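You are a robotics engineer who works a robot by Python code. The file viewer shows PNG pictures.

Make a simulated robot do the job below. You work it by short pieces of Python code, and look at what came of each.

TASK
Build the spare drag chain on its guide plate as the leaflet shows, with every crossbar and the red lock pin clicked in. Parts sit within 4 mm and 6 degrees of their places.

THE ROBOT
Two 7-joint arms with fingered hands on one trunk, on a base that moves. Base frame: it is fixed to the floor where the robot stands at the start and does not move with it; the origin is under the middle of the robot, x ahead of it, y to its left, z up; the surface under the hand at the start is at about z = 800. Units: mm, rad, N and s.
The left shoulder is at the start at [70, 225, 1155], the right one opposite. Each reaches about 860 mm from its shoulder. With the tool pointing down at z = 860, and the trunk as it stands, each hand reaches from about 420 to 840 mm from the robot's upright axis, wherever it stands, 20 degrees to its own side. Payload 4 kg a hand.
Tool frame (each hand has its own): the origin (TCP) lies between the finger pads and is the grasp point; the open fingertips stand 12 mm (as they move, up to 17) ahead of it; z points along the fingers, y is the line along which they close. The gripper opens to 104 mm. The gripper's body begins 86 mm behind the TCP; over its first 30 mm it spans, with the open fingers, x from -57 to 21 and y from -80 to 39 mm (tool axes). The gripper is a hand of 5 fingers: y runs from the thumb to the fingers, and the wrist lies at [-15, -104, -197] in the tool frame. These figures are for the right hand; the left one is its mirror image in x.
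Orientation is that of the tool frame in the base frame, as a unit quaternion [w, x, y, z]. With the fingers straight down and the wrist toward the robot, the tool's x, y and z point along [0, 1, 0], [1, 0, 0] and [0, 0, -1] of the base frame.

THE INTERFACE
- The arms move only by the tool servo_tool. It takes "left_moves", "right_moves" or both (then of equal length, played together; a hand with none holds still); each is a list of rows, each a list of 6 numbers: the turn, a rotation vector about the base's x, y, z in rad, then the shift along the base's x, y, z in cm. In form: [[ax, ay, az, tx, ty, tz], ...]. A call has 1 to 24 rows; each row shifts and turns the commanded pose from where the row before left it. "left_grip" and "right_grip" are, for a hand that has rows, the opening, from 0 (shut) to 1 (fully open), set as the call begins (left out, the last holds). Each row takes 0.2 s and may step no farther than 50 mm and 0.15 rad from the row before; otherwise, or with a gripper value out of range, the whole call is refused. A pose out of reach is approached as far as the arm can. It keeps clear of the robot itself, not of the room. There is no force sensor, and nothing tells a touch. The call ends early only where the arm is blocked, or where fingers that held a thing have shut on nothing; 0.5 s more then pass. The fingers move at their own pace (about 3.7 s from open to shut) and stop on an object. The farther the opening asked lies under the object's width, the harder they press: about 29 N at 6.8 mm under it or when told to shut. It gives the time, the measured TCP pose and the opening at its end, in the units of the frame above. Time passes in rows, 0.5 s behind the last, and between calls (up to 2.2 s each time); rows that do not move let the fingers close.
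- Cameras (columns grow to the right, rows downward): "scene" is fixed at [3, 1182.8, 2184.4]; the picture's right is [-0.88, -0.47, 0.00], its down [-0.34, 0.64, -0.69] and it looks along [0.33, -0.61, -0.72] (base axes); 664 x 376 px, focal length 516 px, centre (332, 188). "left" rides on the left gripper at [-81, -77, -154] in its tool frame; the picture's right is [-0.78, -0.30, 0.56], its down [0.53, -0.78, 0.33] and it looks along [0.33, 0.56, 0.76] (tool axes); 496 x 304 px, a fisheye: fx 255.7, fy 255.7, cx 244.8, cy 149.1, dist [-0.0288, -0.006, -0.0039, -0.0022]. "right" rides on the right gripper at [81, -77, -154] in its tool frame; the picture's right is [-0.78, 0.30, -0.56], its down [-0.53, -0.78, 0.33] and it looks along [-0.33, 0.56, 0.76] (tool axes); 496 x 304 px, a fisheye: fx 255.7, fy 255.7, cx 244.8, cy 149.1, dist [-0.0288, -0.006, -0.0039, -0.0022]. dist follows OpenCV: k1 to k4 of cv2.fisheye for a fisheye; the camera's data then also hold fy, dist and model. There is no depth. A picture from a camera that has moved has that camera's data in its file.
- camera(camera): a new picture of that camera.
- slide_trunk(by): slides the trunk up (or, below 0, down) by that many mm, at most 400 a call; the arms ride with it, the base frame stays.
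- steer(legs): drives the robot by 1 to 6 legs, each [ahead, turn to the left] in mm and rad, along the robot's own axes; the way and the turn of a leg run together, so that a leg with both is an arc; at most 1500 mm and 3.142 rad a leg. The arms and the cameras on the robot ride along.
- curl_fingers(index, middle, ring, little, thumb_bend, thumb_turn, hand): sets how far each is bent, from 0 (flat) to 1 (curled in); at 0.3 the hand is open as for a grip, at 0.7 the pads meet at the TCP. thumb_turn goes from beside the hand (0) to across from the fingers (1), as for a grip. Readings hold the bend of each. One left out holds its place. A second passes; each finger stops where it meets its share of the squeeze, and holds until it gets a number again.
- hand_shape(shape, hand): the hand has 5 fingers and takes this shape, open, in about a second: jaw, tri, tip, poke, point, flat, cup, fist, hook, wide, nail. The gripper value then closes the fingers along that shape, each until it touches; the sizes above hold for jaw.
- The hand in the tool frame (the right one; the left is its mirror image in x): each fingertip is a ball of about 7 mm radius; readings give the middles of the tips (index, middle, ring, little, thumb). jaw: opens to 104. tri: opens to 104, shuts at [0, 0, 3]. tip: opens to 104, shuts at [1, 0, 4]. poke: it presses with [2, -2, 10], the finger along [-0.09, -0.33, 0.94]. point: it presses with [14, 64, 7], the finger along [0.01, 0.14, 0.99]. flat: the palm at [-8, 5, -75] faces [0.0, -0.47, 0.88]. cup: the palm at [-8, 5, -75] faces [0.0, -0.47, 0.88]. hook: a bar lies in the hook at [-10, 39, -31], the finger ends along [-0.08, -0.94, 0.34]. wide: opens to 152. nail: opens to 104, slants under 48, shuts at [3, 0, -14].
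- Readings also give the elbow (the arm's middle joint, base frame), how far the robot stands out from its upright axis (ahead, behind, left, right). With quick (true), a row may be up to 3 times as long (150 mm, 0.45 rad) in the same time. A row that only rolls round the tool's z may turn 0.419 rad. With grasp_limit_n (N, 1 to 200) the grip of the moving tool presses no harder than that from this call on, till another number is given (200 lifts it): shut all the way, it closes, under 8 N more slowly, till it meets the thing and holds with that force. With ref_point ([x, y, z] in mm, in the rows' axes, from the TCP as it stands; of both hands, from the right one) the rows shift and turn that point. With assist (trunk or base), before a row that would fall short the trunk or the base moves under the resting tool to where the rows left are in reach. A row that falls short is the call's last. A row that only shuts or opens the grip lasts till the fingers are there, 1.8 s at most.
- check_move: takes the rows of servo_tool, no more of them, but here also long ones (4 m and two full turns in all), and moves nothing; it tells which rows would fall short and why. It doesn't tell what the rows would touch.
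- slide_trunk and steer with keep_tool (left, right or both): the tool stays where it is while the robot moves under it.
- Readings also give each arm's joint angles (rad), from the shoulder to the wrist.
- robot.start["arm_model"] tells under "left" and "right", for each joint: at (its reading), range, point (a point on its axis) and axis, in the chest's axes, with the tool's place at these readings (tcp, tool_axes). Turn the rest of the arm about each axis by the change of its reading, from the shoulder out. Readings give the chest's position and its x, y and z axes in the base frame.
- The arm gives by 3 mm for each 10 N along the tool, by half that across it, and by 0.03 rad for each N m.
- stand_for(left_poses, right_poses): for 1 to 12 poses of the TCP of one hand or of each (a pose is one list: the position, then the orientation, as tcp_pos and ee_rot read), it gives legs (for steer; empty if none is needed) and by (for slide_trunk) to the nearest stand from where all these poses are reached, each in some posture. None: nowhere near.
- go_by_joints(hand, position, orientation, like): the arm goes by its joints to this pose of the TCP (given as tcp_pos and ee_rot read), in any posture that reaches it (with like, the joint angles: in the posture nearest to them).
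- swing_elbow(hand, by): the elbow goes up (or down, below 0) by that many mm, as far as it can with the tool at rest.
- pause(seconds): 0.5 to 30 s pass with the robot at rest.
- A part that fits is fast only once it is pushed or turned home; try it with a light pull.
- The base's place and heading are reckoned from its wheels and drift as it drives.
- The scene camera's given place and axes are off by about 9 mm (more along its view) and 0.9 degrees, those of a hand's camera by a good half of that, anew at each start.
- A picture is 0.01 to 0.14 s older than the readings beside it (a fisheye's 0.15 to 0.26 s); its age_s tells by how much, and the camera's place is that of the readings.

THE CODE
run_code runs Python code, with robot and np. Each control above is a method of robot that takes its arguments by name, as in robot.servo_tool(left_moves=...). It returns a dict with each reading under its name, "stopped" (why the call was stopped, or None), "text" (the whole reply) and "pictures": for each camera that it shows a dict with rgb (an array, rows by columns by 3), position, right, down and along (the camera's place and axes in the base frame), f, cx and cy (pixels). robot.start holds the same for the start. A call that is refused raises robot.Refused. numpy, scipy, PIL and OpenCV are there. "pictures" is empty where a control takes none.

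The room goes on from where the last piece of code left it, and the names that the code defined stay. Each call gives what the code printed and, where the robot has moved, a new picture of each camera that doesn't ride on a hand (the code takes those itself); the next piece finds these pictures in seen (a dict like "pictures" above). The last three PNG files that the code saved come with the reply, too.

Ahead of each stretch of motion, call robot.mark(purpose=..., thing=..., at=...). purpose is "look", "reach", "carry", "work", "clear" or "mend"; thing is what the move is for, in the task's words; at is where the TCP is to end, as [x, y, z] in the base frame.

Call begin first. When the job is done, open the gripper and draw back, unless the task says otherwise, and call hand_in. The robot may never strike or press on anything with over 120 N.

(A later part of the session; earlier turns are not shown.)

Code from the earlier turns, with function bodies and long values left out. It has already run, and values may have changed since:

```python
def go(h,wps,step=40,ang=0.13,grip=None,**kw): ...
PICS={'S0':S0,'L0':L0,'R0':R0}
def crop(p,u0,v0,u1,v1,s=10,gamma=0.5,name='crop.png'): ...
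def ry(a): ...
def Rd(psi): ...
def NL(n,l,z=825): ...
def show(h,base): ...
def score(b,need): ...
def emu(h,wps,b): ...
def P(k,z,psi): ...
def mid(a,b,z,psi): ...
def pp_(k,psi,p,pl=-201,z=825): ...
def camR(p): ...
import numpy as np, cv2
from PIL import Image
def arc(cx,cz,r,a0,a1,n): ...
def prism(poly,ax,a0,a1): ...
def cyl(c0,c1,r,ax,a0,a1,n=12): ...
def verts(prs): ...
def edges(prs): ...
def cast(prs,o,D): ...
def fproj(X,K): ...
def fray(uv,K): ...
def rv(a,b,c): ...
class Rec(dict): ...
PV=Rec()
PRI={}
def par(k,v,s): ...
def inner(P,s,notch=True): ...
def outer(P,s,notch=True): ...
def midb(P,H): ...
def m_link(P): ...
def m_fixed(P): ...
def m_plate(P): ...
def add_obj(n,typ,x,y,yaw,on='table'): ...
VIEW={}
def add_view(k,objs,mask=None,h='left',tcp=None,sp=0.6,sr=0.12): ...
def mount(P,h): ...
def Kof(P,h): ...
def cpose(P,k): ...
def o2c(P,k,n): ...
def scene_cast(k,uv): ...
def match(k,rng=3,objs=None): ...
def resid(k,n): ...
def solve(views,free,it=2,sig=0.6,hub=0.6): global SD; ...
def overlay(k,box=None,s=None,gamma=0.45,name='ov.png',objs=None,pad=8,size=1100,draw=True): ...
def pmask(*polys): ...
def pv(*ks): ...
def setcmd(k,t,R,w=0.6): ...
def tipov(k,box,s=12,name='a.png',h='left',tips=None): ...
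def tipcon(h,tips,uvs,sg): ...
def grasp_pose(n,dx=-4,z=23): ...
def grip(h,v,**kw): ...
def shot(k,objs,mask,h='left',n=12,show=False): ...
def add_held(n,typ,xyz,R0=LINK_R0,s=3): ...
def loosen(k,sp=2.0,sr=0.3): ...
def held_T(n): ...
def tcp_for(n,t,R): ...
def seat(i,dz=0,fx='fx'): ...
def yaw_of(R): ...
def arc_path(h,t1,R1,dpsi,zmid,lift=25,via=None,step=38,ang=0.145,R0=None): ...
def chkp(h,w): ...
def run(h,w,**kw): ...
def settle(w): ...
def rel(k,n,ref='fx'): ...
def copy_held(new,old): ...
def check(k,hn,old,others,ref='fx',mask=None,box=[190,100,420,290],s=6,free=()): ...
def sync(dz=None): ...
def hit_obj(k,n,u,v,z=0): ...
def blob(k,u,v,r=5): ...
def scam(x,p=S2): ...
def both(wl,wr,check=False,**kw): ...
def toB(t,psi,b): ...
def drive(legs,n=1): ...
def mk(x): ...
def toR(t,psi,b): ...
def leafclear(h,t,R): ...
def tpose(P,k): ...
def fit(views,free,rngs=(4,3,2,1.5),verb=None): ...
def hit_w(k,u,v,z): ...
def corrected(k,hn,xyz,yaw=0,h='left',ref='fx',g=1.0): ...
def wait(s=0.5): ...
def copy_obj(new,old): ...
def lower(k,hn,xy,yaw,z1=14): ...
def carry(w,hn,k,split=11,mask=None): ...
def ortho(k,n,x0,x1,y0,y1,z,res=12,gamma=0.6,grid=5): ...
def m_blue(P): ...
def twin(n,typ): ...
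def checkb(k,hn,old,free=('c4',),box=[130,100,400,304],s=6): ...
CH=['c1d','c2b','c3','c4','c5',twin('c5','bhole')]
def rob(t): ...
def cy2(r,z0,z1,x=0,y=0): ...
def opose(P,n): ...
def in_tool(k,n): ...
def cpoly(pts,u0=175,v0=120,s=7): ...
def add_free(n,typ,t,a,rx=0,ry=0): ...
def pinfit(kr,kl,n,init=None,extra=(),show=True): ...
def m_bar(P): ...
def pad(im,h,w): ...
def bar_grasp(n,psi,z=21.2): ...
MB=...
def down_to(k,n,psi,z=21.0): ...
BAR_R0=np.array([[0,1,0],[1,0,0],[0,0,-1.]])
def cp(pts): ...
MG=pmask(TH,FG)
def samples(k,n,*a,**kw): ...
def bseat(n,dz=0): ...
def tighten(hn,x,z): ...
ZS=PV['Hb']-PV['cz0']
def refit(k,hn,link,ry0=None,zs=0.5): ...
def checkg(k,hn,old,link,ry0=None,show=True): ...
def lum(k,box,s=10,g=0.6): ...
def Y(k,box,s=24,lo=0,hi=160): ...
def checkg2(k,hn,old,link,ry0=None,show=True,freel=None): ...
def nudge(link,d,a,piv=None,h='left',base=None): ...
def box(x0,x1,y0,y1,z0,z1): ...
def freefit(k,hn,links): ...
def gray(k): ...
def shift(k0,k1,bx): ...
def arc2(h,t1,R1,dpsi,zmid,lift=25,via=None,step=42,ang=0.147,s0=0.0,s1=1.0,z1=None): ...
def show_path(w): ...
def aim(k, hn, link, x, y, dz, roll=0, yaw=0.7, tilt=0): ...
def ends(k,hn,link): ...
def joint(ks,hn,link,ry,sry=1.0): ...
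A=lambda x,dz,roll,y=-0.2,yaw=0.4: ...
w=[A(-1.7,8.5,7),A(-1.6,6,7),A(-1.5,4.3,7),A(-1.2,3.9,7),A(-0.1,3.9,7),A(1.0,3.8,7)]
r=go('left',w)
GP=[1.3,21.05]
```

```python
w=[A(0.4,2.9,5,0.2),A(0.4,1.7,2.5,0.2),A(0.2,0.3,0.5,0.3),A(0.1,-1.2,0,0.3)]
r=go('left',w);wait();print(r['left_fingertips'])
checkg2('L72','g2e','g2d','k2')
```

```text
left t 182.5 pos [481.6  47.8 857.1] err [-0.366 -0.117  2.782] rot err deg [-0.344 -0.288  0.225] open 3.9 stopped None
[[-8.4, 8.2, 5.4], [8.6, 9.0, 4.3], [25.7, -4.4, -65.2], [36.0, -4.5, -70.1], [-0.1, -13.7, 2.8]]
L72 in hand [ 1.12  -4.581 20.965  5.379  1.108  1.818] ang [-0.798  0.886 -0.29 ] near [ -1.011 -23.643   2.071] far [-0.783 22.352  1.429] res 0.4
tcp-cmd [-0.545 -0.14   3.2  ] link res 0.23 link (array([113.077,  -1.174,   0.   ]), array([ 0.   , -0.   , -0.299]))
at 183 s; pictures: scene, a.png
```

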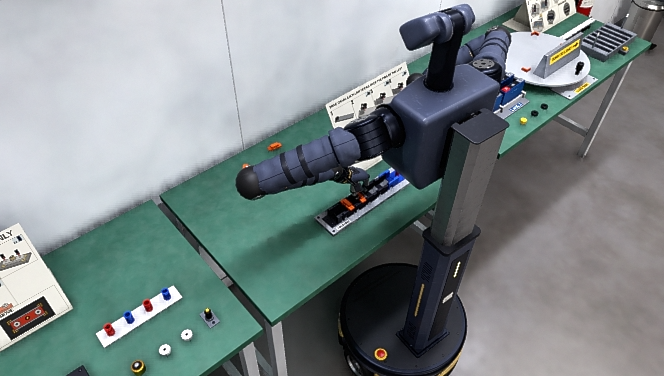

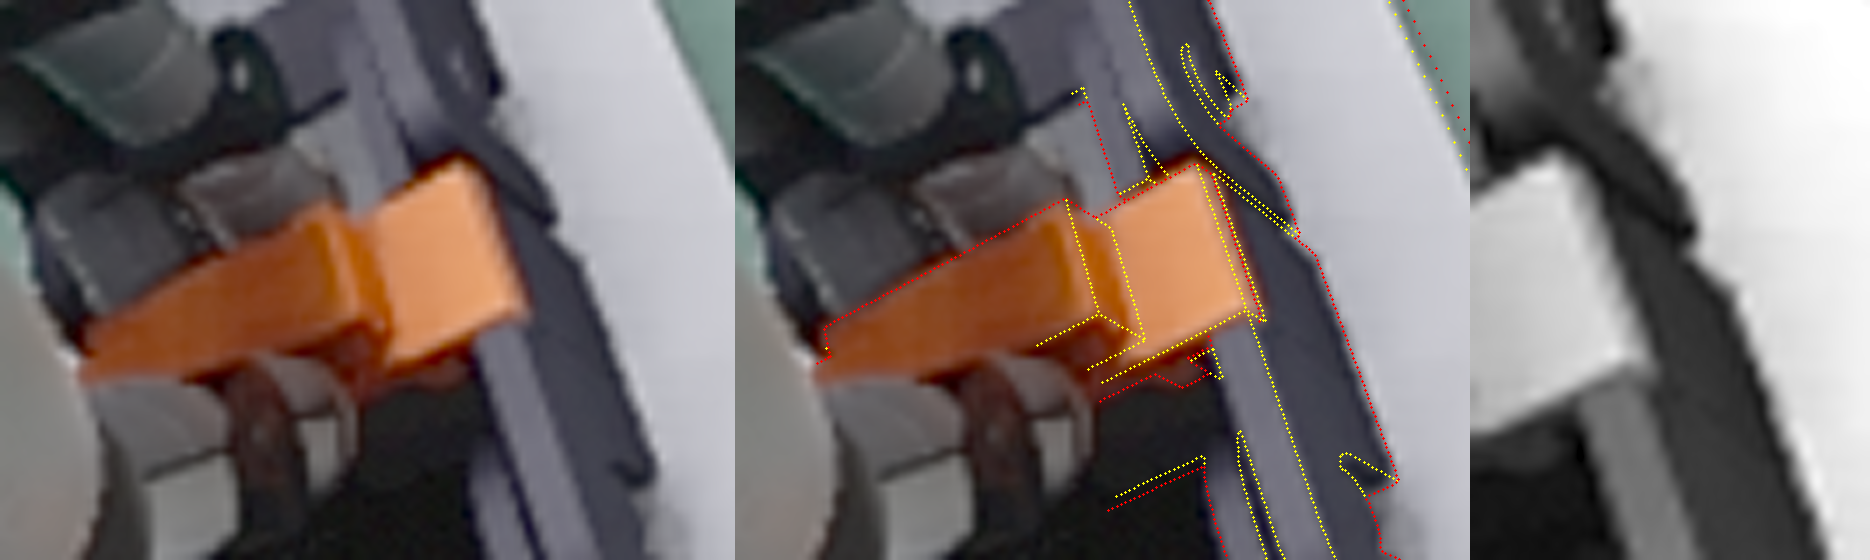

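```python
w=[nudge('k2',[-0.1,0.1,-2],[0,0,0]),nudge('k2',[-0.2,0.2,-4],[0,0,0])]
r=go('left',w);print(r['left_fingertips'])
checkg2('L73','g2f','g2e','k2',show=False)
w=[nudge('k2',[-0.1,0.1,4.5],[0,0,0]),nudge('k2',[-0.3,0.3,8.5],[0,0,0]),nudge('k2',[-0.4,0.6,11],[0,0,0])]
r=go('left',w);wait();print(r['left_fingertips'])
checkg2('L74','g2g','g2f','k2',freel=['none'])
freefit('L73','g2f',['k2','c3']);freefit('L74','g2g',['k2','c3'])
Image.fromarray(np.hstack([crop(PICS[k],240,130,340,304,7,0.5,None) for k in ('L73','L74')])).save('b.png')
```

```text
left t 183.6 pos [481.4  47.8 856.9] err [-0.824 -0.232  6.582] rot err deg [-0.586 -0.358  0.348] open 4.0 stopped None
[[-8.4, 8.2, 5.4], [8.6, 9.0, 4.3], [25.7, -4.4, -65.2], [36.0, -4.5, -70.1], [1.1, -13.9, 2.7]]
L73 in hand [ 1.705 -4.555 20.849  5.362  2.25   1.292] ang [0.339 0.769 0.239] near [ -0.755 -23.206   1.442] far [-0.945 22.793  1.716] res 0.41
tcp-cmd [-0.815 -0.318  6.937] link res 0.25 link (array([113.124,  -1.168,   0.   ]), array([-0.   , -0.   , -0.287]))
left t 184.7 pos [482.2  48.2 863. ] err [-0.728  0.011  1.682] rot err deg [-0.003 -0.342  0.33 ] open 3.8 stopped None
[[-8.4, 8.2, 5.4], [9.6, 9.5, 4.0], [25.7, -4.4, -65.2], [36.0, -4.5, -70.1], [1.1, -13.9, 2.7]]
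L74 in hand [ 0.556 -4.485 21.102  5.762 -0.479  2.243] ang [-2.644  1.478 -0.5  ] near [ -1.858 -22.828   7.132] far [-1.484 23.121  5.005] res 0.44
tcp-cmd [-0.072 -0.06   0.625] link res 0.97 link (array([113.124,  -1.168,   0.   ]), array([-0.   , -0.   , -0.287]))
k2 (array([113.167,  -1.267,   0.231]), array([-0.03 , -0.255, -0.325])) 0.25
c3 (array([168.125,  -0.725,   0.14 ]), array([0.223, 0.473, 0.185])) 0.18
bar in link: ang [0.378 1.089 0.291] near [ -0.689 -23.227   1.414] far [-0.92  22.771  1.719]
k2 (array([112.52 ,  -2.119,  11.519]), array([ 6.137, -6.06 , -1.745])) 0.35
c3 (array([167.953,  -0.521,   0.435]), array([-0.547,  4.913, -0.074])) 0.2
bar in link: ang [-8.655  7.398  0.986] near [  2.029 -18.991  -2.593] far [ 0.795 26.479 -9.445]
at 185 s; pictures: scene, a.png, b.png
```

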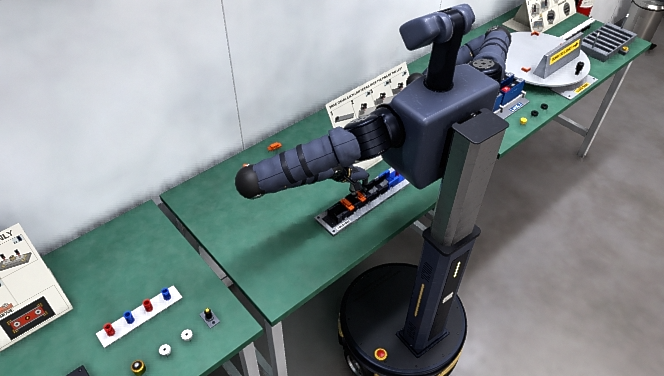

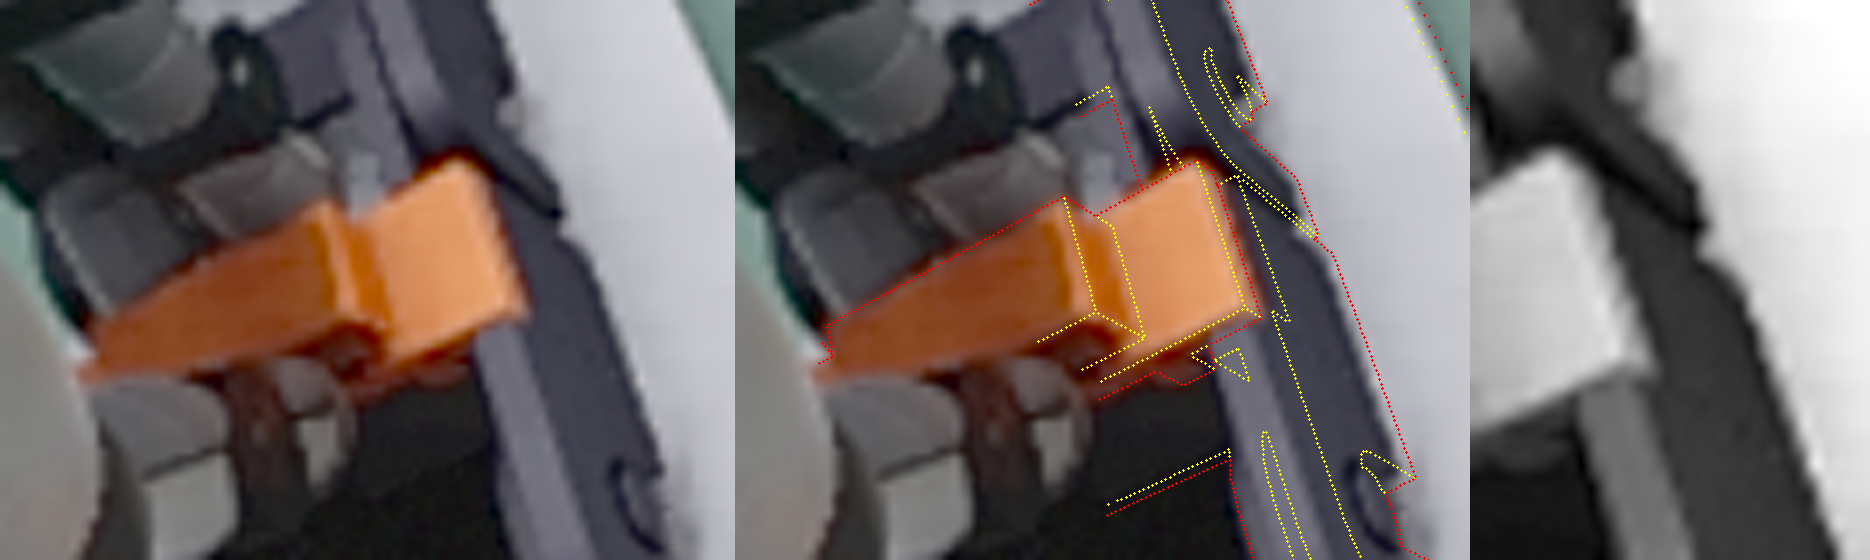

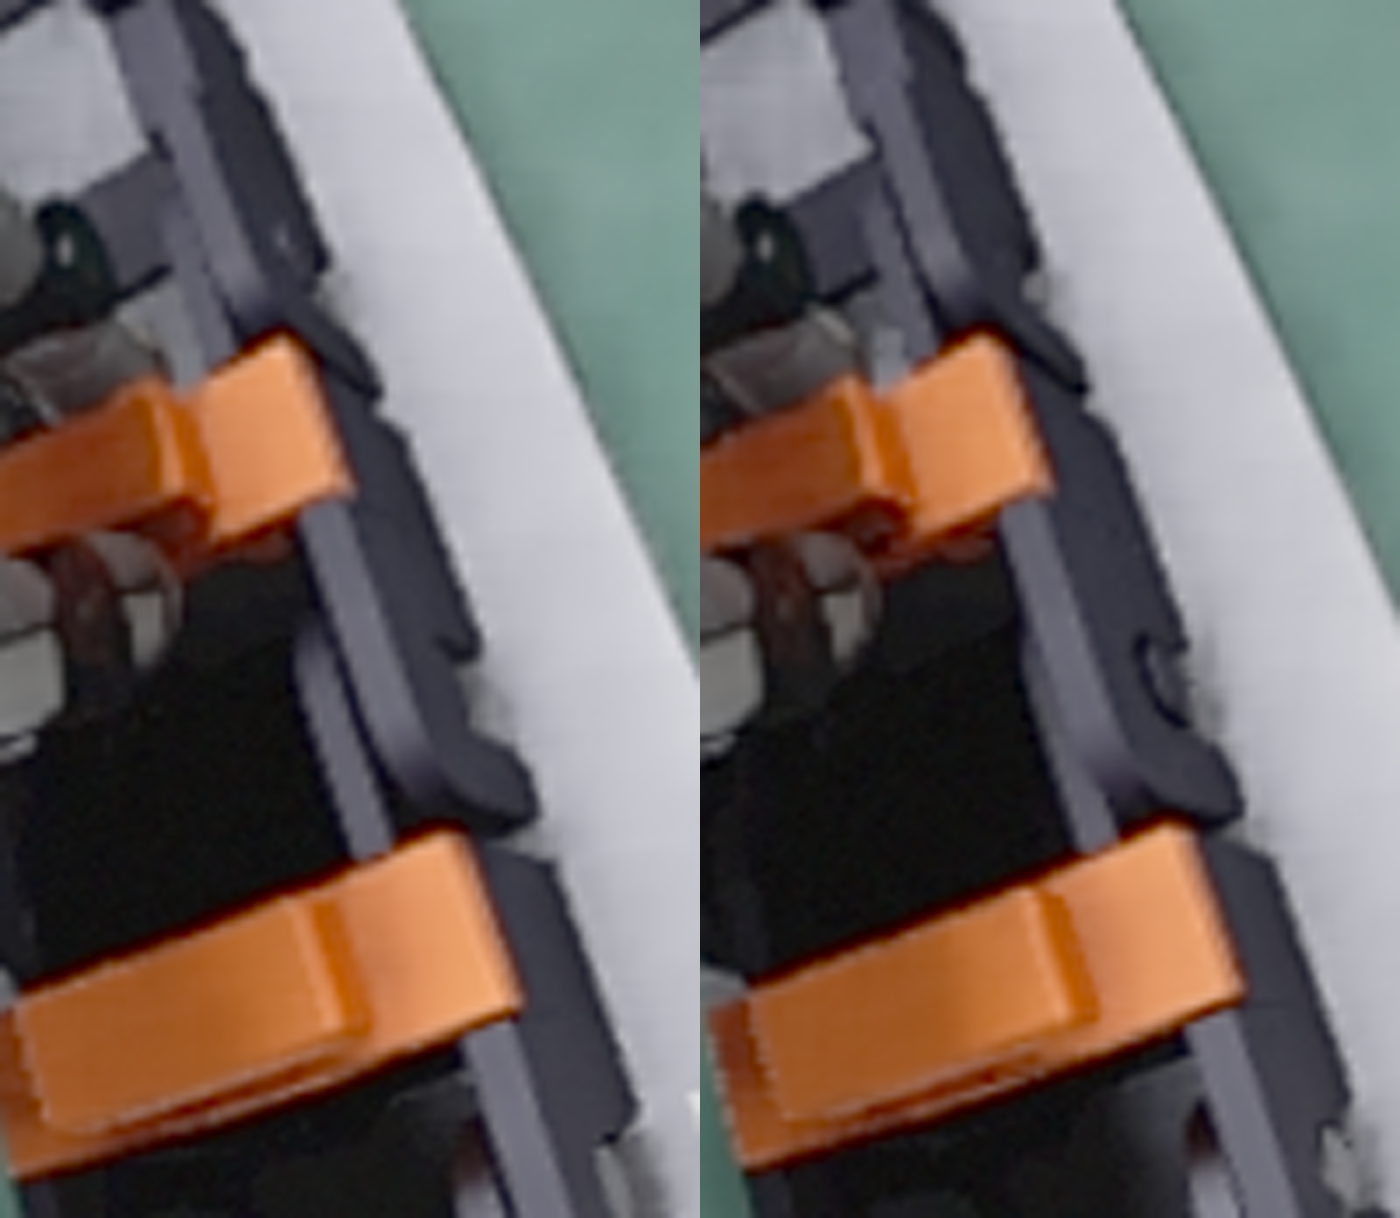

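```python
w=[nudge('k2',[0,0.1,-2.8],[0,0,0]),nudge('k2',[0,0.2,-5.2],[0,0,0])]
robot.mark(purpose='clear',thing='second crossbar',at=[float(x) for x in w[-1][0]])
go('left',w)
r=grip('left',0.38)
t,R=bseat('k2',0.8);add_free('s2','bar',t,PV['k2.a']);BARS=['s1','s2']
copy_obj('k3','c3');copy_obj('k4','c4');CH[2]='k3';CH[3]='k4'
def after(k,pairs,links):
    shot(k,['fx','pl']+CH+['pH']+BARS,MB);loosen(k,3,0.5)
    fit([k],lambda q:q.split('.')[0]==k,(5,4,3),verb=[])
    fit([k],lambda q:q.split('.')[0] in[k]+links+[p[0] for p in pairs],(3,2,1.5,1.5))
    for l in links: print(l,rel(k,l))
    for s,l in pairs:
        d_,a_=rel(k,s,l);print(s,d_-[0,0,ZS],a_)
    Image.fromarray(np.hstack([overlay(k,[200,110,340,304],6,0.45,None,draw=d) for d in (False,True)])).save('a.png')
after('L75',[('s1','k1'),('s2','k2')],['k1','k2','k3'])
t,R=bar_grasp('o3',25);w=arc2('left',t+[0,0,40],R,135,895,lift=26,via=[720,130,892],z1=890,s0=0.05);show_path(w);chkp('left',w)
```

```text
left t 185.8 pos [482.7  46.8 858.6] err [-0.415 -1.317  2.482] rot err deg [-0.225 -0.299  0.448] open 3.8 stopped None
left t 187.4 pos [482.8  47.6 857.9] err [-0.315 -0.517  1.782] rot err deg [-0.003 -0.342  0.33 ] open 38.7 stopped None
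[[-8.8, 26.1, 4.0], [8.1, 27.7, 4.2], [24.9, -6.3, -56.0], [36.6, -8.6, -63.3], [-0.2, -28.0, 2.8]]
L75 {'fx': (20, 0.5), 'pl': (177, 0.57), 'k1': (118, 0.16), 'k2': (123, 0.19), 'k3': (155, 0.19), 'k4': (169, 0.31), 'c5': (187, 0.2), 'pH': (78, 0.27), 's1': (207, 0.21), 's2': (189, 0.34)}
k1 (array([55.861, -0.789,  0.   ]), array([-0.   , -0.   ,  0.147]))
k2 (array([112.054,  -0.785,   0.   ]), array([ 0.   , -0.   , -0.871]))
k3 (array([167.698,  -1.35 ,   0.   ]), array([ 0.  , -0.  ,  0.12]))
s1 [ 0.23  -0.304  1.184] [ 0.119 -0.51   0.732]
s2 [-1.343 -0.997  3.394] [ 0.177  0.677 -1.075]
[(114, 0, 865, -109), (114, 0, 882, -109), (105, 10, 884, -102), (94, 24, 886, -94), (80, 44, 887, -86), (63, 69, 888, -78), (45, 97, 889, -70), (27, 128, 889, -62), (8, 161, 889, -54), (-9, 195, 889, -46), (-26, 229, 889, -38), (-42, 263, 888, -30), (-56, 295, 886, -22), (-68, 325, 884, -14), (-77, 352, 881, -6), (-85, 374, 878, 1), (-90, 391, 873, 9), (-93, 402, 867, 17), (-94, 406, 860, 25)] leaf 56
19 every row is in reach
at 187 s; pictures: scene, a.png
```

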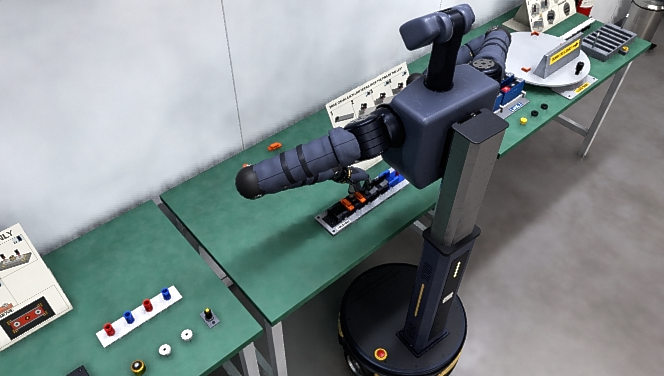

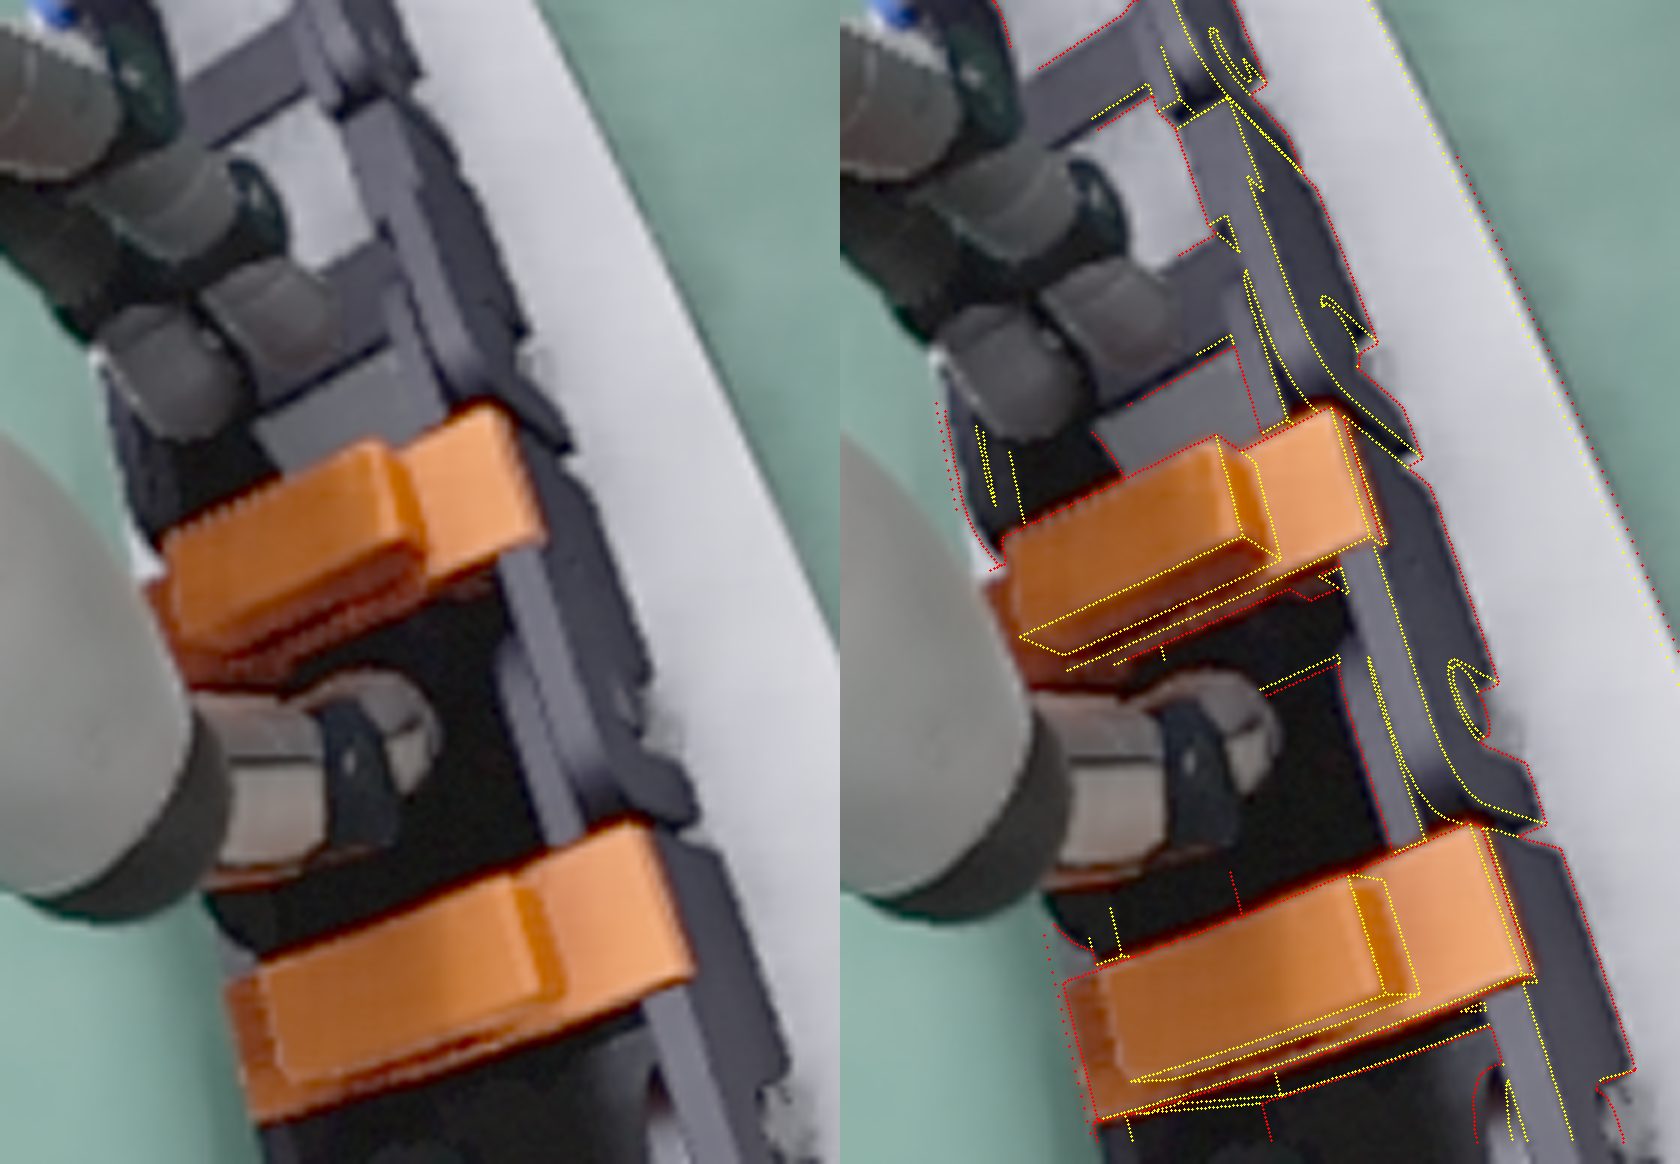

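```python
robot.mark(purpose='reach',thing='third crossbar',at=bar_grasp('o3',25)[0].tolist())
r=run('left',w);wait();print(r['left_joint angles'])
copy_obj('o3b','o3');copy_obj('o4b','o4');shot('L76',['o3b','o4b'],MB);loosen('L76',0.3,0.3)
fit(['L76'],lambda q:q.split('.')[0] in('o3b','o4b'),(7,5,4,3,2,1.5));pv('o3b.','o3.','o4b.','o4.');print(in_tool('L76','o3b'),tpose(PV,'L76')[0]-VIEW['L76']['cmd'][0])
overlay('L76',[150,60,496,304],4,0.7,'a.png');
```

```text
19 every row is in reach
left t 191.7 pos [936.1  97.4 862.5] err [-1.915 -0.813  1.668] rot err deg [0.158 0.036 0.245] open 38.7 stopped None
[0.899, 0.71, -1.229, 1.375, 0.443, -1.37, 1.653]
L76 {'o3b': (148, 0.22), 'o4b': (162, 0.27)}
o3.x=938.02(0.00), o3.y=98.21(0.00), o3.a=25.33(0.00), o4.x=906.34(0.00), o4.y=-64.29(0.00), o4.a=-30.78(0.00), o3b.x=937.68(0.09), o3b.y=99.68(0.13), o3b.a=24.82(0.35), o4b.x=908.58(0.08), o4b.y=-64.65(0.11), o4b.a=-30.67(0.25)
[ 1.031  1.23  61.501] [-0.956 -0.022  0.301]
at 192 s; pictures: scene, a.png
```

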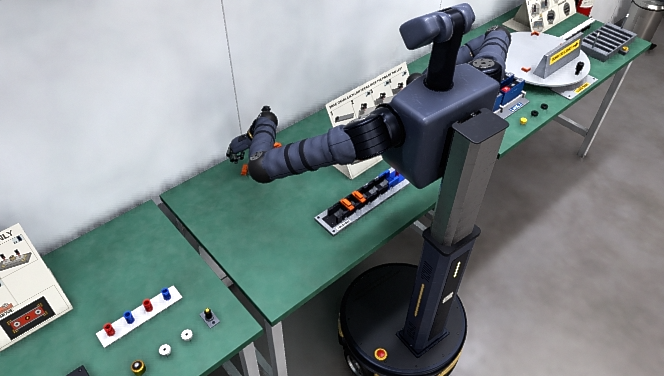

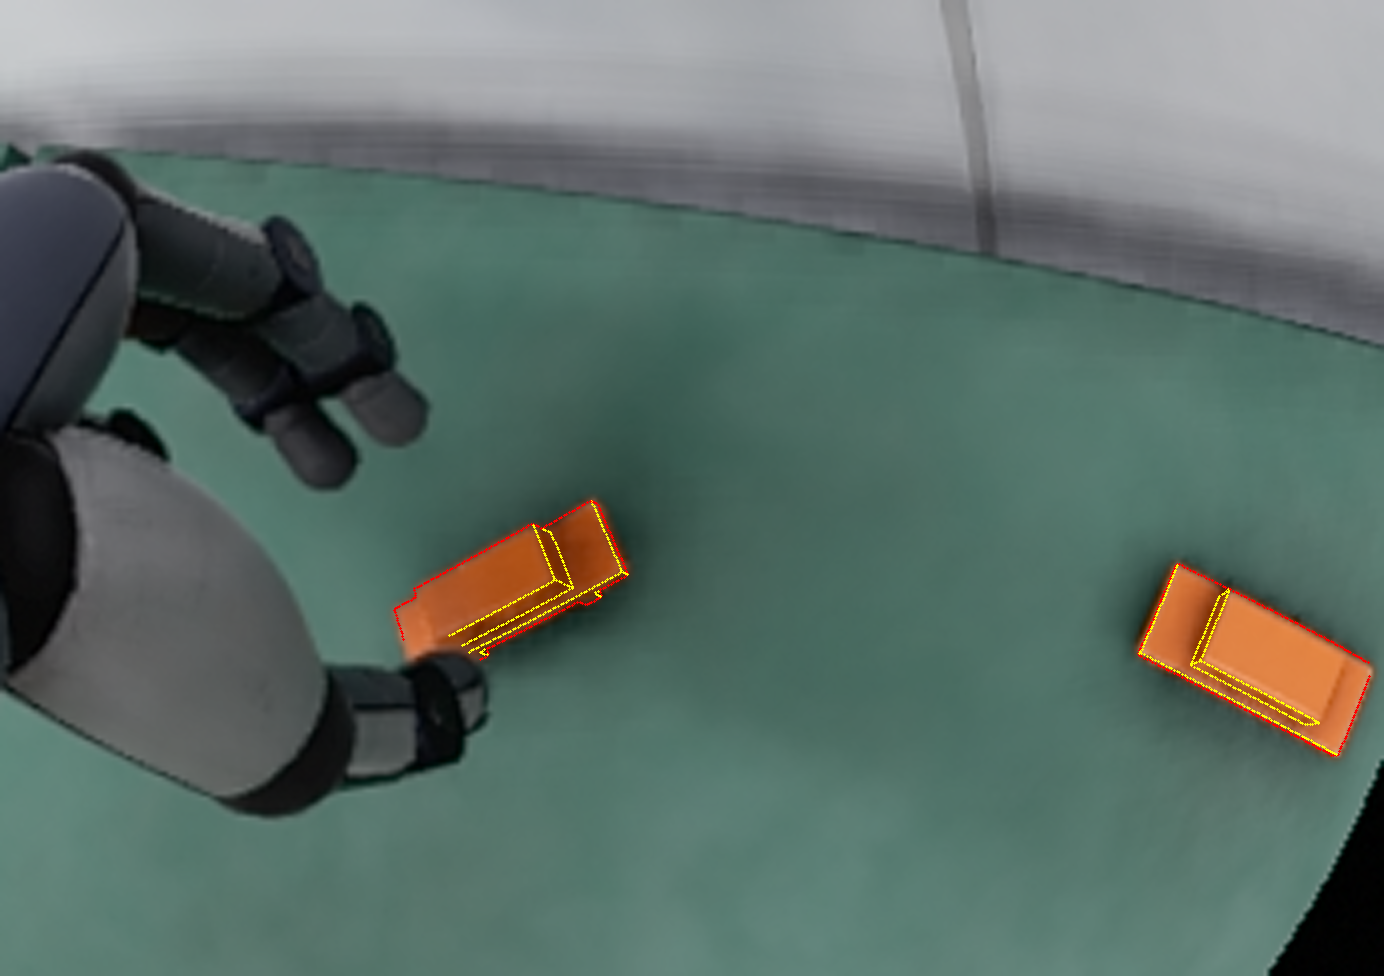

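```python
r=down_to('L76','o3b',25)
r=grip('left',0.0,grasp_limit_n=20)
add_held('g3','bar',[0,-2,21],BAR_R0,5);shot('L77',['g3'],MG)
fit(['L77'],lambda q:q in('g3.x','g3.y','g3.rz'),(6,4,3));fit(['L77'],lambda q:q.split('.')[0]=='g3',(2,1.5));pv('g3.')
overlay('L77',[190,120,340,280],7,name='a.png',gamma=0.7)
t,R=tcp_for('g3',*bseat('k3',22))
w=arc2('left',t+[0,0,8],R,-132,897,lift=22,via=[700,100,893],s1=0.95)+[(t,R)];show_path(w);chkp('left',w)
```

```text
left t 193.5 pos [938.2  98.9 821.3] err [-0.438 -0.803  0.969] rot err deg [0.22  0.131 0.087] open 38.7 stopped None
left t 195.2 pos [937.5  99.1 823.2] err [-1.138 -0.603  2.869] rot err deg [ 0.255 -0.027  0.087] open 6.7 stopped None
[[-9.3, 10.8, 4.9], [8.1, 10.5, 5.1], [24.8, -7.0, -58.0], [37.5, -7.7, -64.6], [-0.3, -13.7, 3.1]]
L77 {'g3': (130, 0.39)}
L77 {'g3': (122, 0.23)}
g3.x=-0.08(0.54), g3.rx=0.61(1.10), g3.y=-2.32(0.62), g3.ry=-0.61(1.21), g3.z=20.00(1.04), g3.rz=0.11(0.73)
[(-95, 406, 828, 24), (-95, 406, 842, 24), (-94, 402, 853, 16), (-89, 391, 862, 8), (-81, 373, 870, 0), (-70, 350, 876, -7), (-56, 322, 881, -15), (-39, 292, 885, -23), (-20, 259, 888, -31), (0, 225, 890, -39), (21, 191, 891, -47), (43, 158, 892, -55), (66, 125, 892, -63), (89, 94, 892, -71), (111, 67, 892, -79), (130, 42, 891, -87), (147, 23, 890, -95), (159, 9, 888, -103), (169, -1, 884, -110), (169, -1, 876, -110)] leaf 27
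20 every row is in reach
at 195 s; pictures: scene, a.png
```

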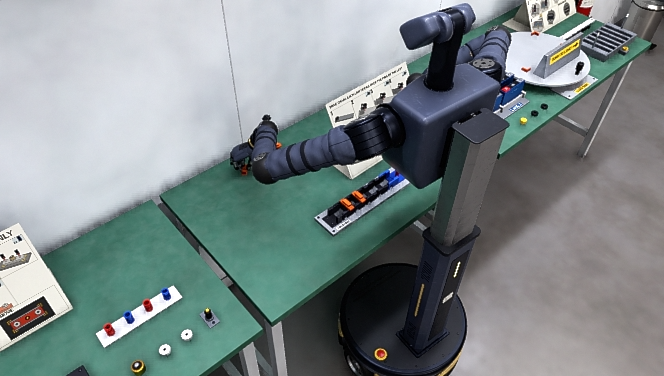

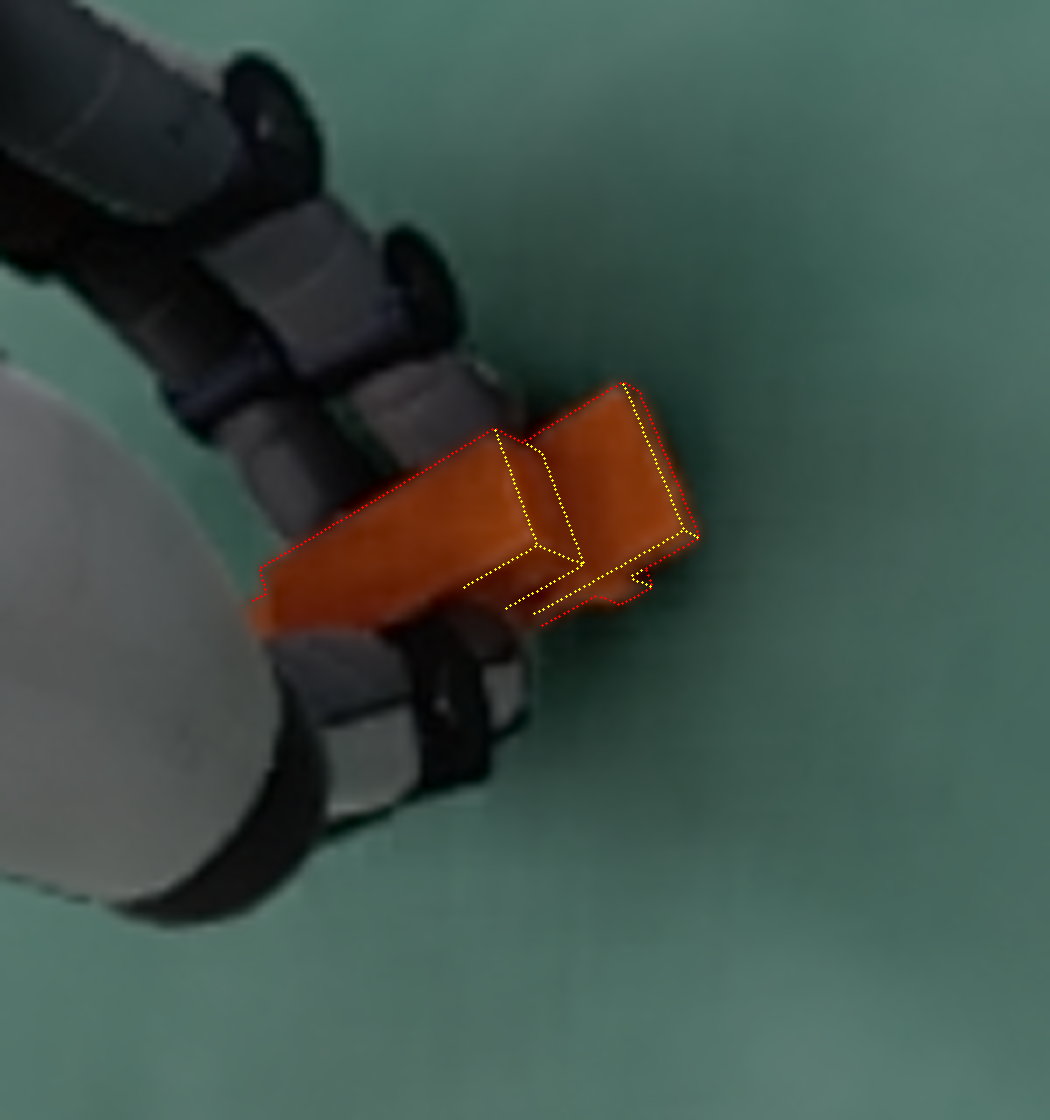

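```python
GP=[0.8,21.9];tighten('g3',*GP);PRI['g3.z']=(21.9,0.3);fit(['L77'],lambda q:q.split('.')[0]=='g3',(2,1.5));pv('g3.')
def hover(hn,link,dz,roll=6,x=-1.0):
    lt,lR=opose(PV,link);Rb=lR@rv(0,roll,0);return tcp_for(hn,lt+lR@[x,0,PV['Hb']+dz]-Rb@[0,0,PV['cz0']],Rb)
t,R=hover('g3','k3',20)
w=arc2('left',t+[0,0,9],R,-135,897,lift=22,via=[700,110,893],s1=0.95)+[(t,R)];show_path(w)
assert min(leafclear('left',*x[:2]) for x in w)>18
robot.mark(purpose='carry',thing='third crossbar',at=tcp_for('g3',*bseat('k3'))[0].tolist())
r=run('left',w);wait();print(r['left_joint angles'],r['left_fingertips'])
checkg2('L78','g3b','g3','k3',freel=['k2','k3','s2'])
d_,a_=rel('L78','s2','k2');print('bar2',d_-[0,0,ZS],a_)
overlay('L78',[190,100,380,304],6,0.5,'b.png');
```

```text
L77 {'g3': (124, 0.31)}
g3.x=0.72(0.29), g3.rx=0.61(1.02), g3.y=-1.35(0.33), g3.ry=-0.18(0.88), g3.z=21.83(0.29), g3.rz=0.22(0.62)
[(-95, 406, 828, 24), (-95, 406, 842, 24), (-94, 402, 853, 16), (-90, 390, 862, 8), (-82, 372, 870, 0), (-72, 349, 876, -7), (-58, 321, 881, -15), (-42, 291, 885, -23), (-24, 257, 888, -31), (-3, 223, 890, -39), (17, 189, 891, -47), (40, 156, 892, -55), (63, 124, 892, -63), (86, 93, 892, -71), (108, 65, 892, -79), (128, 41, 891, -87), (145, 22, 890, -95), (158, 8, 889, -103), (169, -2, 885, -110), (169, -2, 876, -110)] leaf 26
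20 every row is in reach
left t 199.7 pos [460.4  -4.8 876.5] err [-1.883 -1.829  0.362] rot err deg [-0.356 -0.055  0.163] open 5.4 stopped None
[0.89, 0.74, -1.812, 2.367, 0.548, -0.949, 0.304] [[-8.8, 9.6, 3.7], [8.5, 10.5, 3.8], [25.7, -3.7, -65.4], [36.6, -5.9, -70.3], [-0.3, -13.3, 2.9]]
L78 in hand [-0.955 -2.586 21.82   3.364 -3.306 -0.275] ang [-3.156  8.635  0.898] near [ -0.167 -25.841  21.641] far [-1.076 20.084 19.172] res 0.46
tcp-cmd [-1.643 -0.285  0.35 ] link res 0.2 link (array([167.361,  -1.148,   0.   ]), array([-0.   , -0.   ,  0.089]))
bar2 [ 0.381 -0.462  2.06 ] [ 0.038  0.133 -0.548]
at 200 s; pictures: scene, a.png, b.png
```

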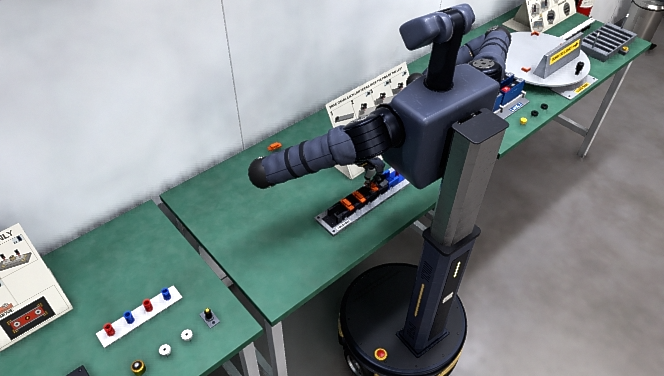

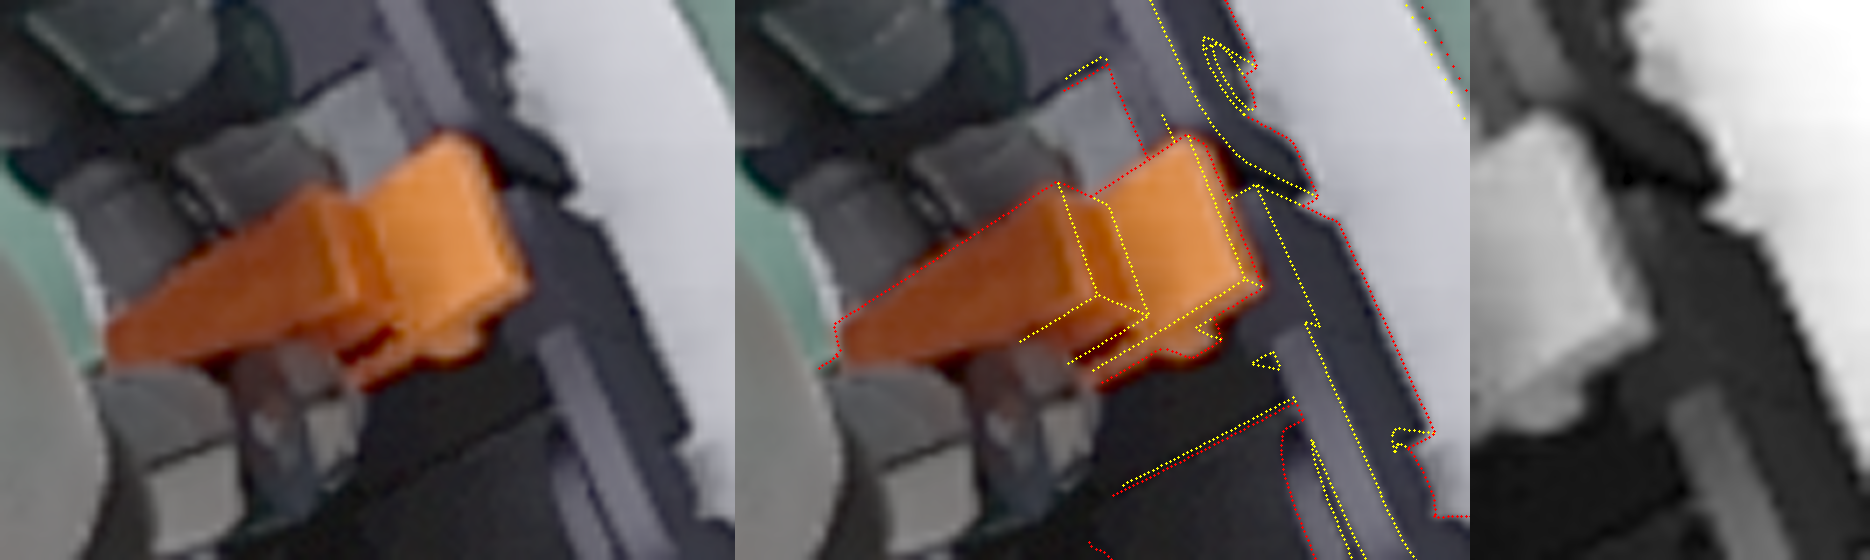

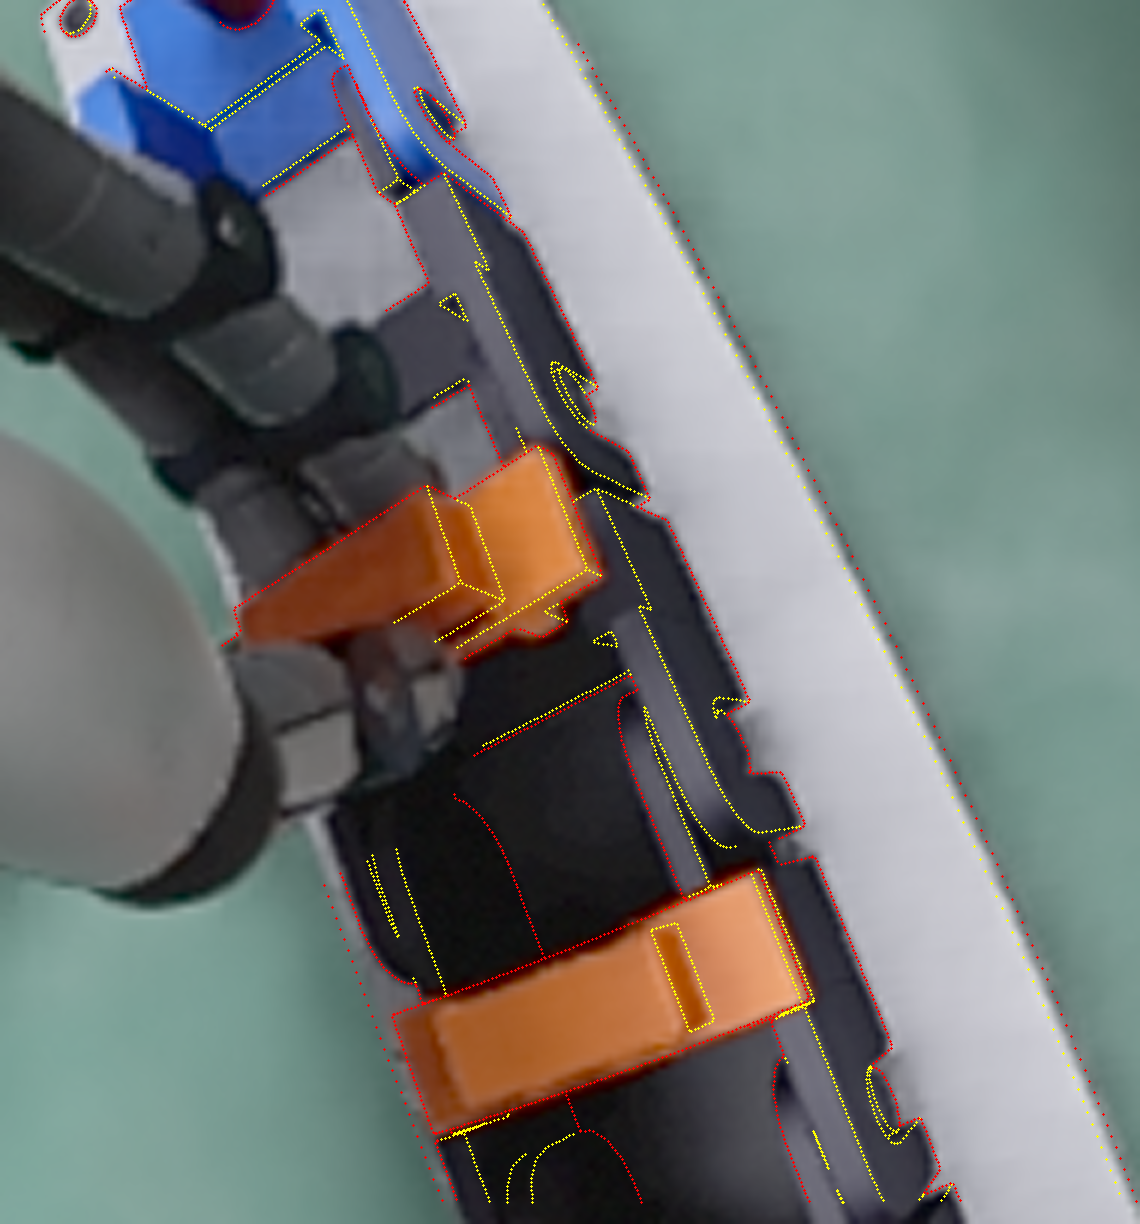

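```python
GP=[-0.5,21.4];joint(['L78'],'g3b','k3',-1.0)
w=[aim('L78','g3b','k3',-1.0,-1.2,16,7.5,0.8,-0.7),aim('L78','g3b','k3',-1.4,0,12,7,0.3),aim('L78','g3b','k3',-1.4,0,11,7,0.3)]
r=run('left',w);wait();print(r['left_fingertips'])
checkg2('L79','g3c','g3b','k3');joint(['L78','L79'],'g3c','k3',-1.0)
```

```text
L78 in hand [-0.513 -2.803 21.365  3.443 -1.366 -1.281] ang [-1.171  8.738  1.817] near [ -0.018 -25.712  21.35 ] far [-1.543 20.255 20.525] leg y -2.92
3 every row is in reach
left t 201.2 pos [464.9  -3.5 866.9] err [ 0.008 -0.562  0.595] rot err deg [-0.106 -0.342  0.542] open 5.4 stopped None
[[-8.8, 9.6, 3.7], [8.5, 10.5, 3.8], [25.7, -3.7, -65.4], [36.6, -5.9, -70.3], [-0.3, -13.3, 2.9]]
L79 in hand [-1.139 -2.81  21.466  4.069 -3.239 -0.363] ang [-1.77   7.988 -0.146] near [ -2.695 -22.841  10.82 ] far [-2.677 23.136  9.396] res 0.44
tcp-cmd [-0.815  0.483 -0.384] link res 0.25 link (array([167.672,  -1.088,   0.   ]), array([ 0.   , -0.   ,  0.007]))
L79 in hand [-0.683 -2.887 21.393  3.963 -1.781 -1.19 ] ang [-0.278  7.864  0.633] near [ -2.509 -22.608  10.312] far [-3.031 23.389 10.125] leg y 0.34
at 202 s; pictures: scene, a.png
```

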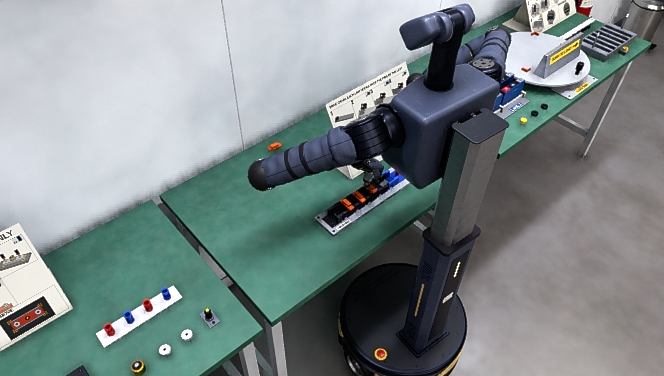

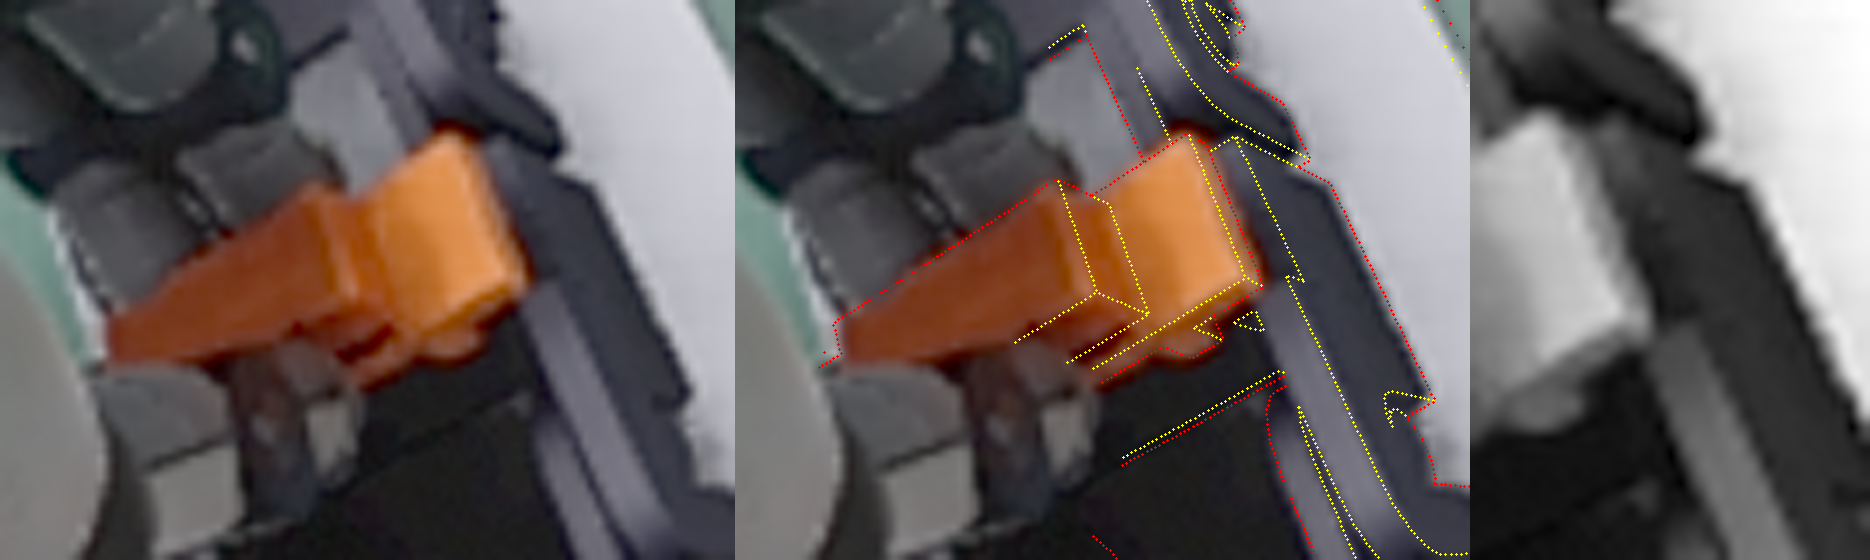

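```python
A=lambda x,dz,roll,y=0.1,yaw=0.4:aim('L79','g3c','k3',x,y,dz,roll,yaw)
w=[A(-2.1,8,7.5),A(-1.7,6,7.5),A(-1.4,4.5,7.5),A(-0.4,4.1,7.5),A(0.7,4.0,7.5)]
robot.mark(purpose='work',thing='third crossbar',at=A(0,0.5,0)[0].tolist())
r=go('left',w);wait();print(r['left_fingertips'])
GP=[-0.7,21.4];checkg2('L80','g3d','g3c','k3');joint(['L80'],'g3d','k3',-1.8)
```

```text
left t 202.9 pos [464.3  -4.6 860.8] err [0.949 1.379 0.688] rot err deg [-0.188 -0.487  0.303] open 5.4 stopped None
[[-8.8, 9.6, 3.7], [8.5, 10.5, 3.8], [25.7, -3.7, -65.4], [36.6, -5.9, -70.3], [-2.3, -13.0, 2.7]]
L80 in hand [-1.166 -2.987 21.371  4.118 -1.127 -3.629] ang [0.86  7.467 2.536] near [  0.442 -22.923   4.69 ] far [-1.542 23.027  5.511] res 0.39
tcp-cmd [0.115 1.204 0.725] link res 0.28 link (array([167.861,  -0.936,   0.   ]), array([ 0.  , -0.  , -0.04]))
L80 in hand [-1.299 -2.934 21.378  3.939 -1.688 -3.318] ang [0.278 7.286 2.231] near [  0.367 -22.969   4.867] far [-1.405 22.996  5.203] leg y 0.03
at 203 s; pictures: scene, a.png
```

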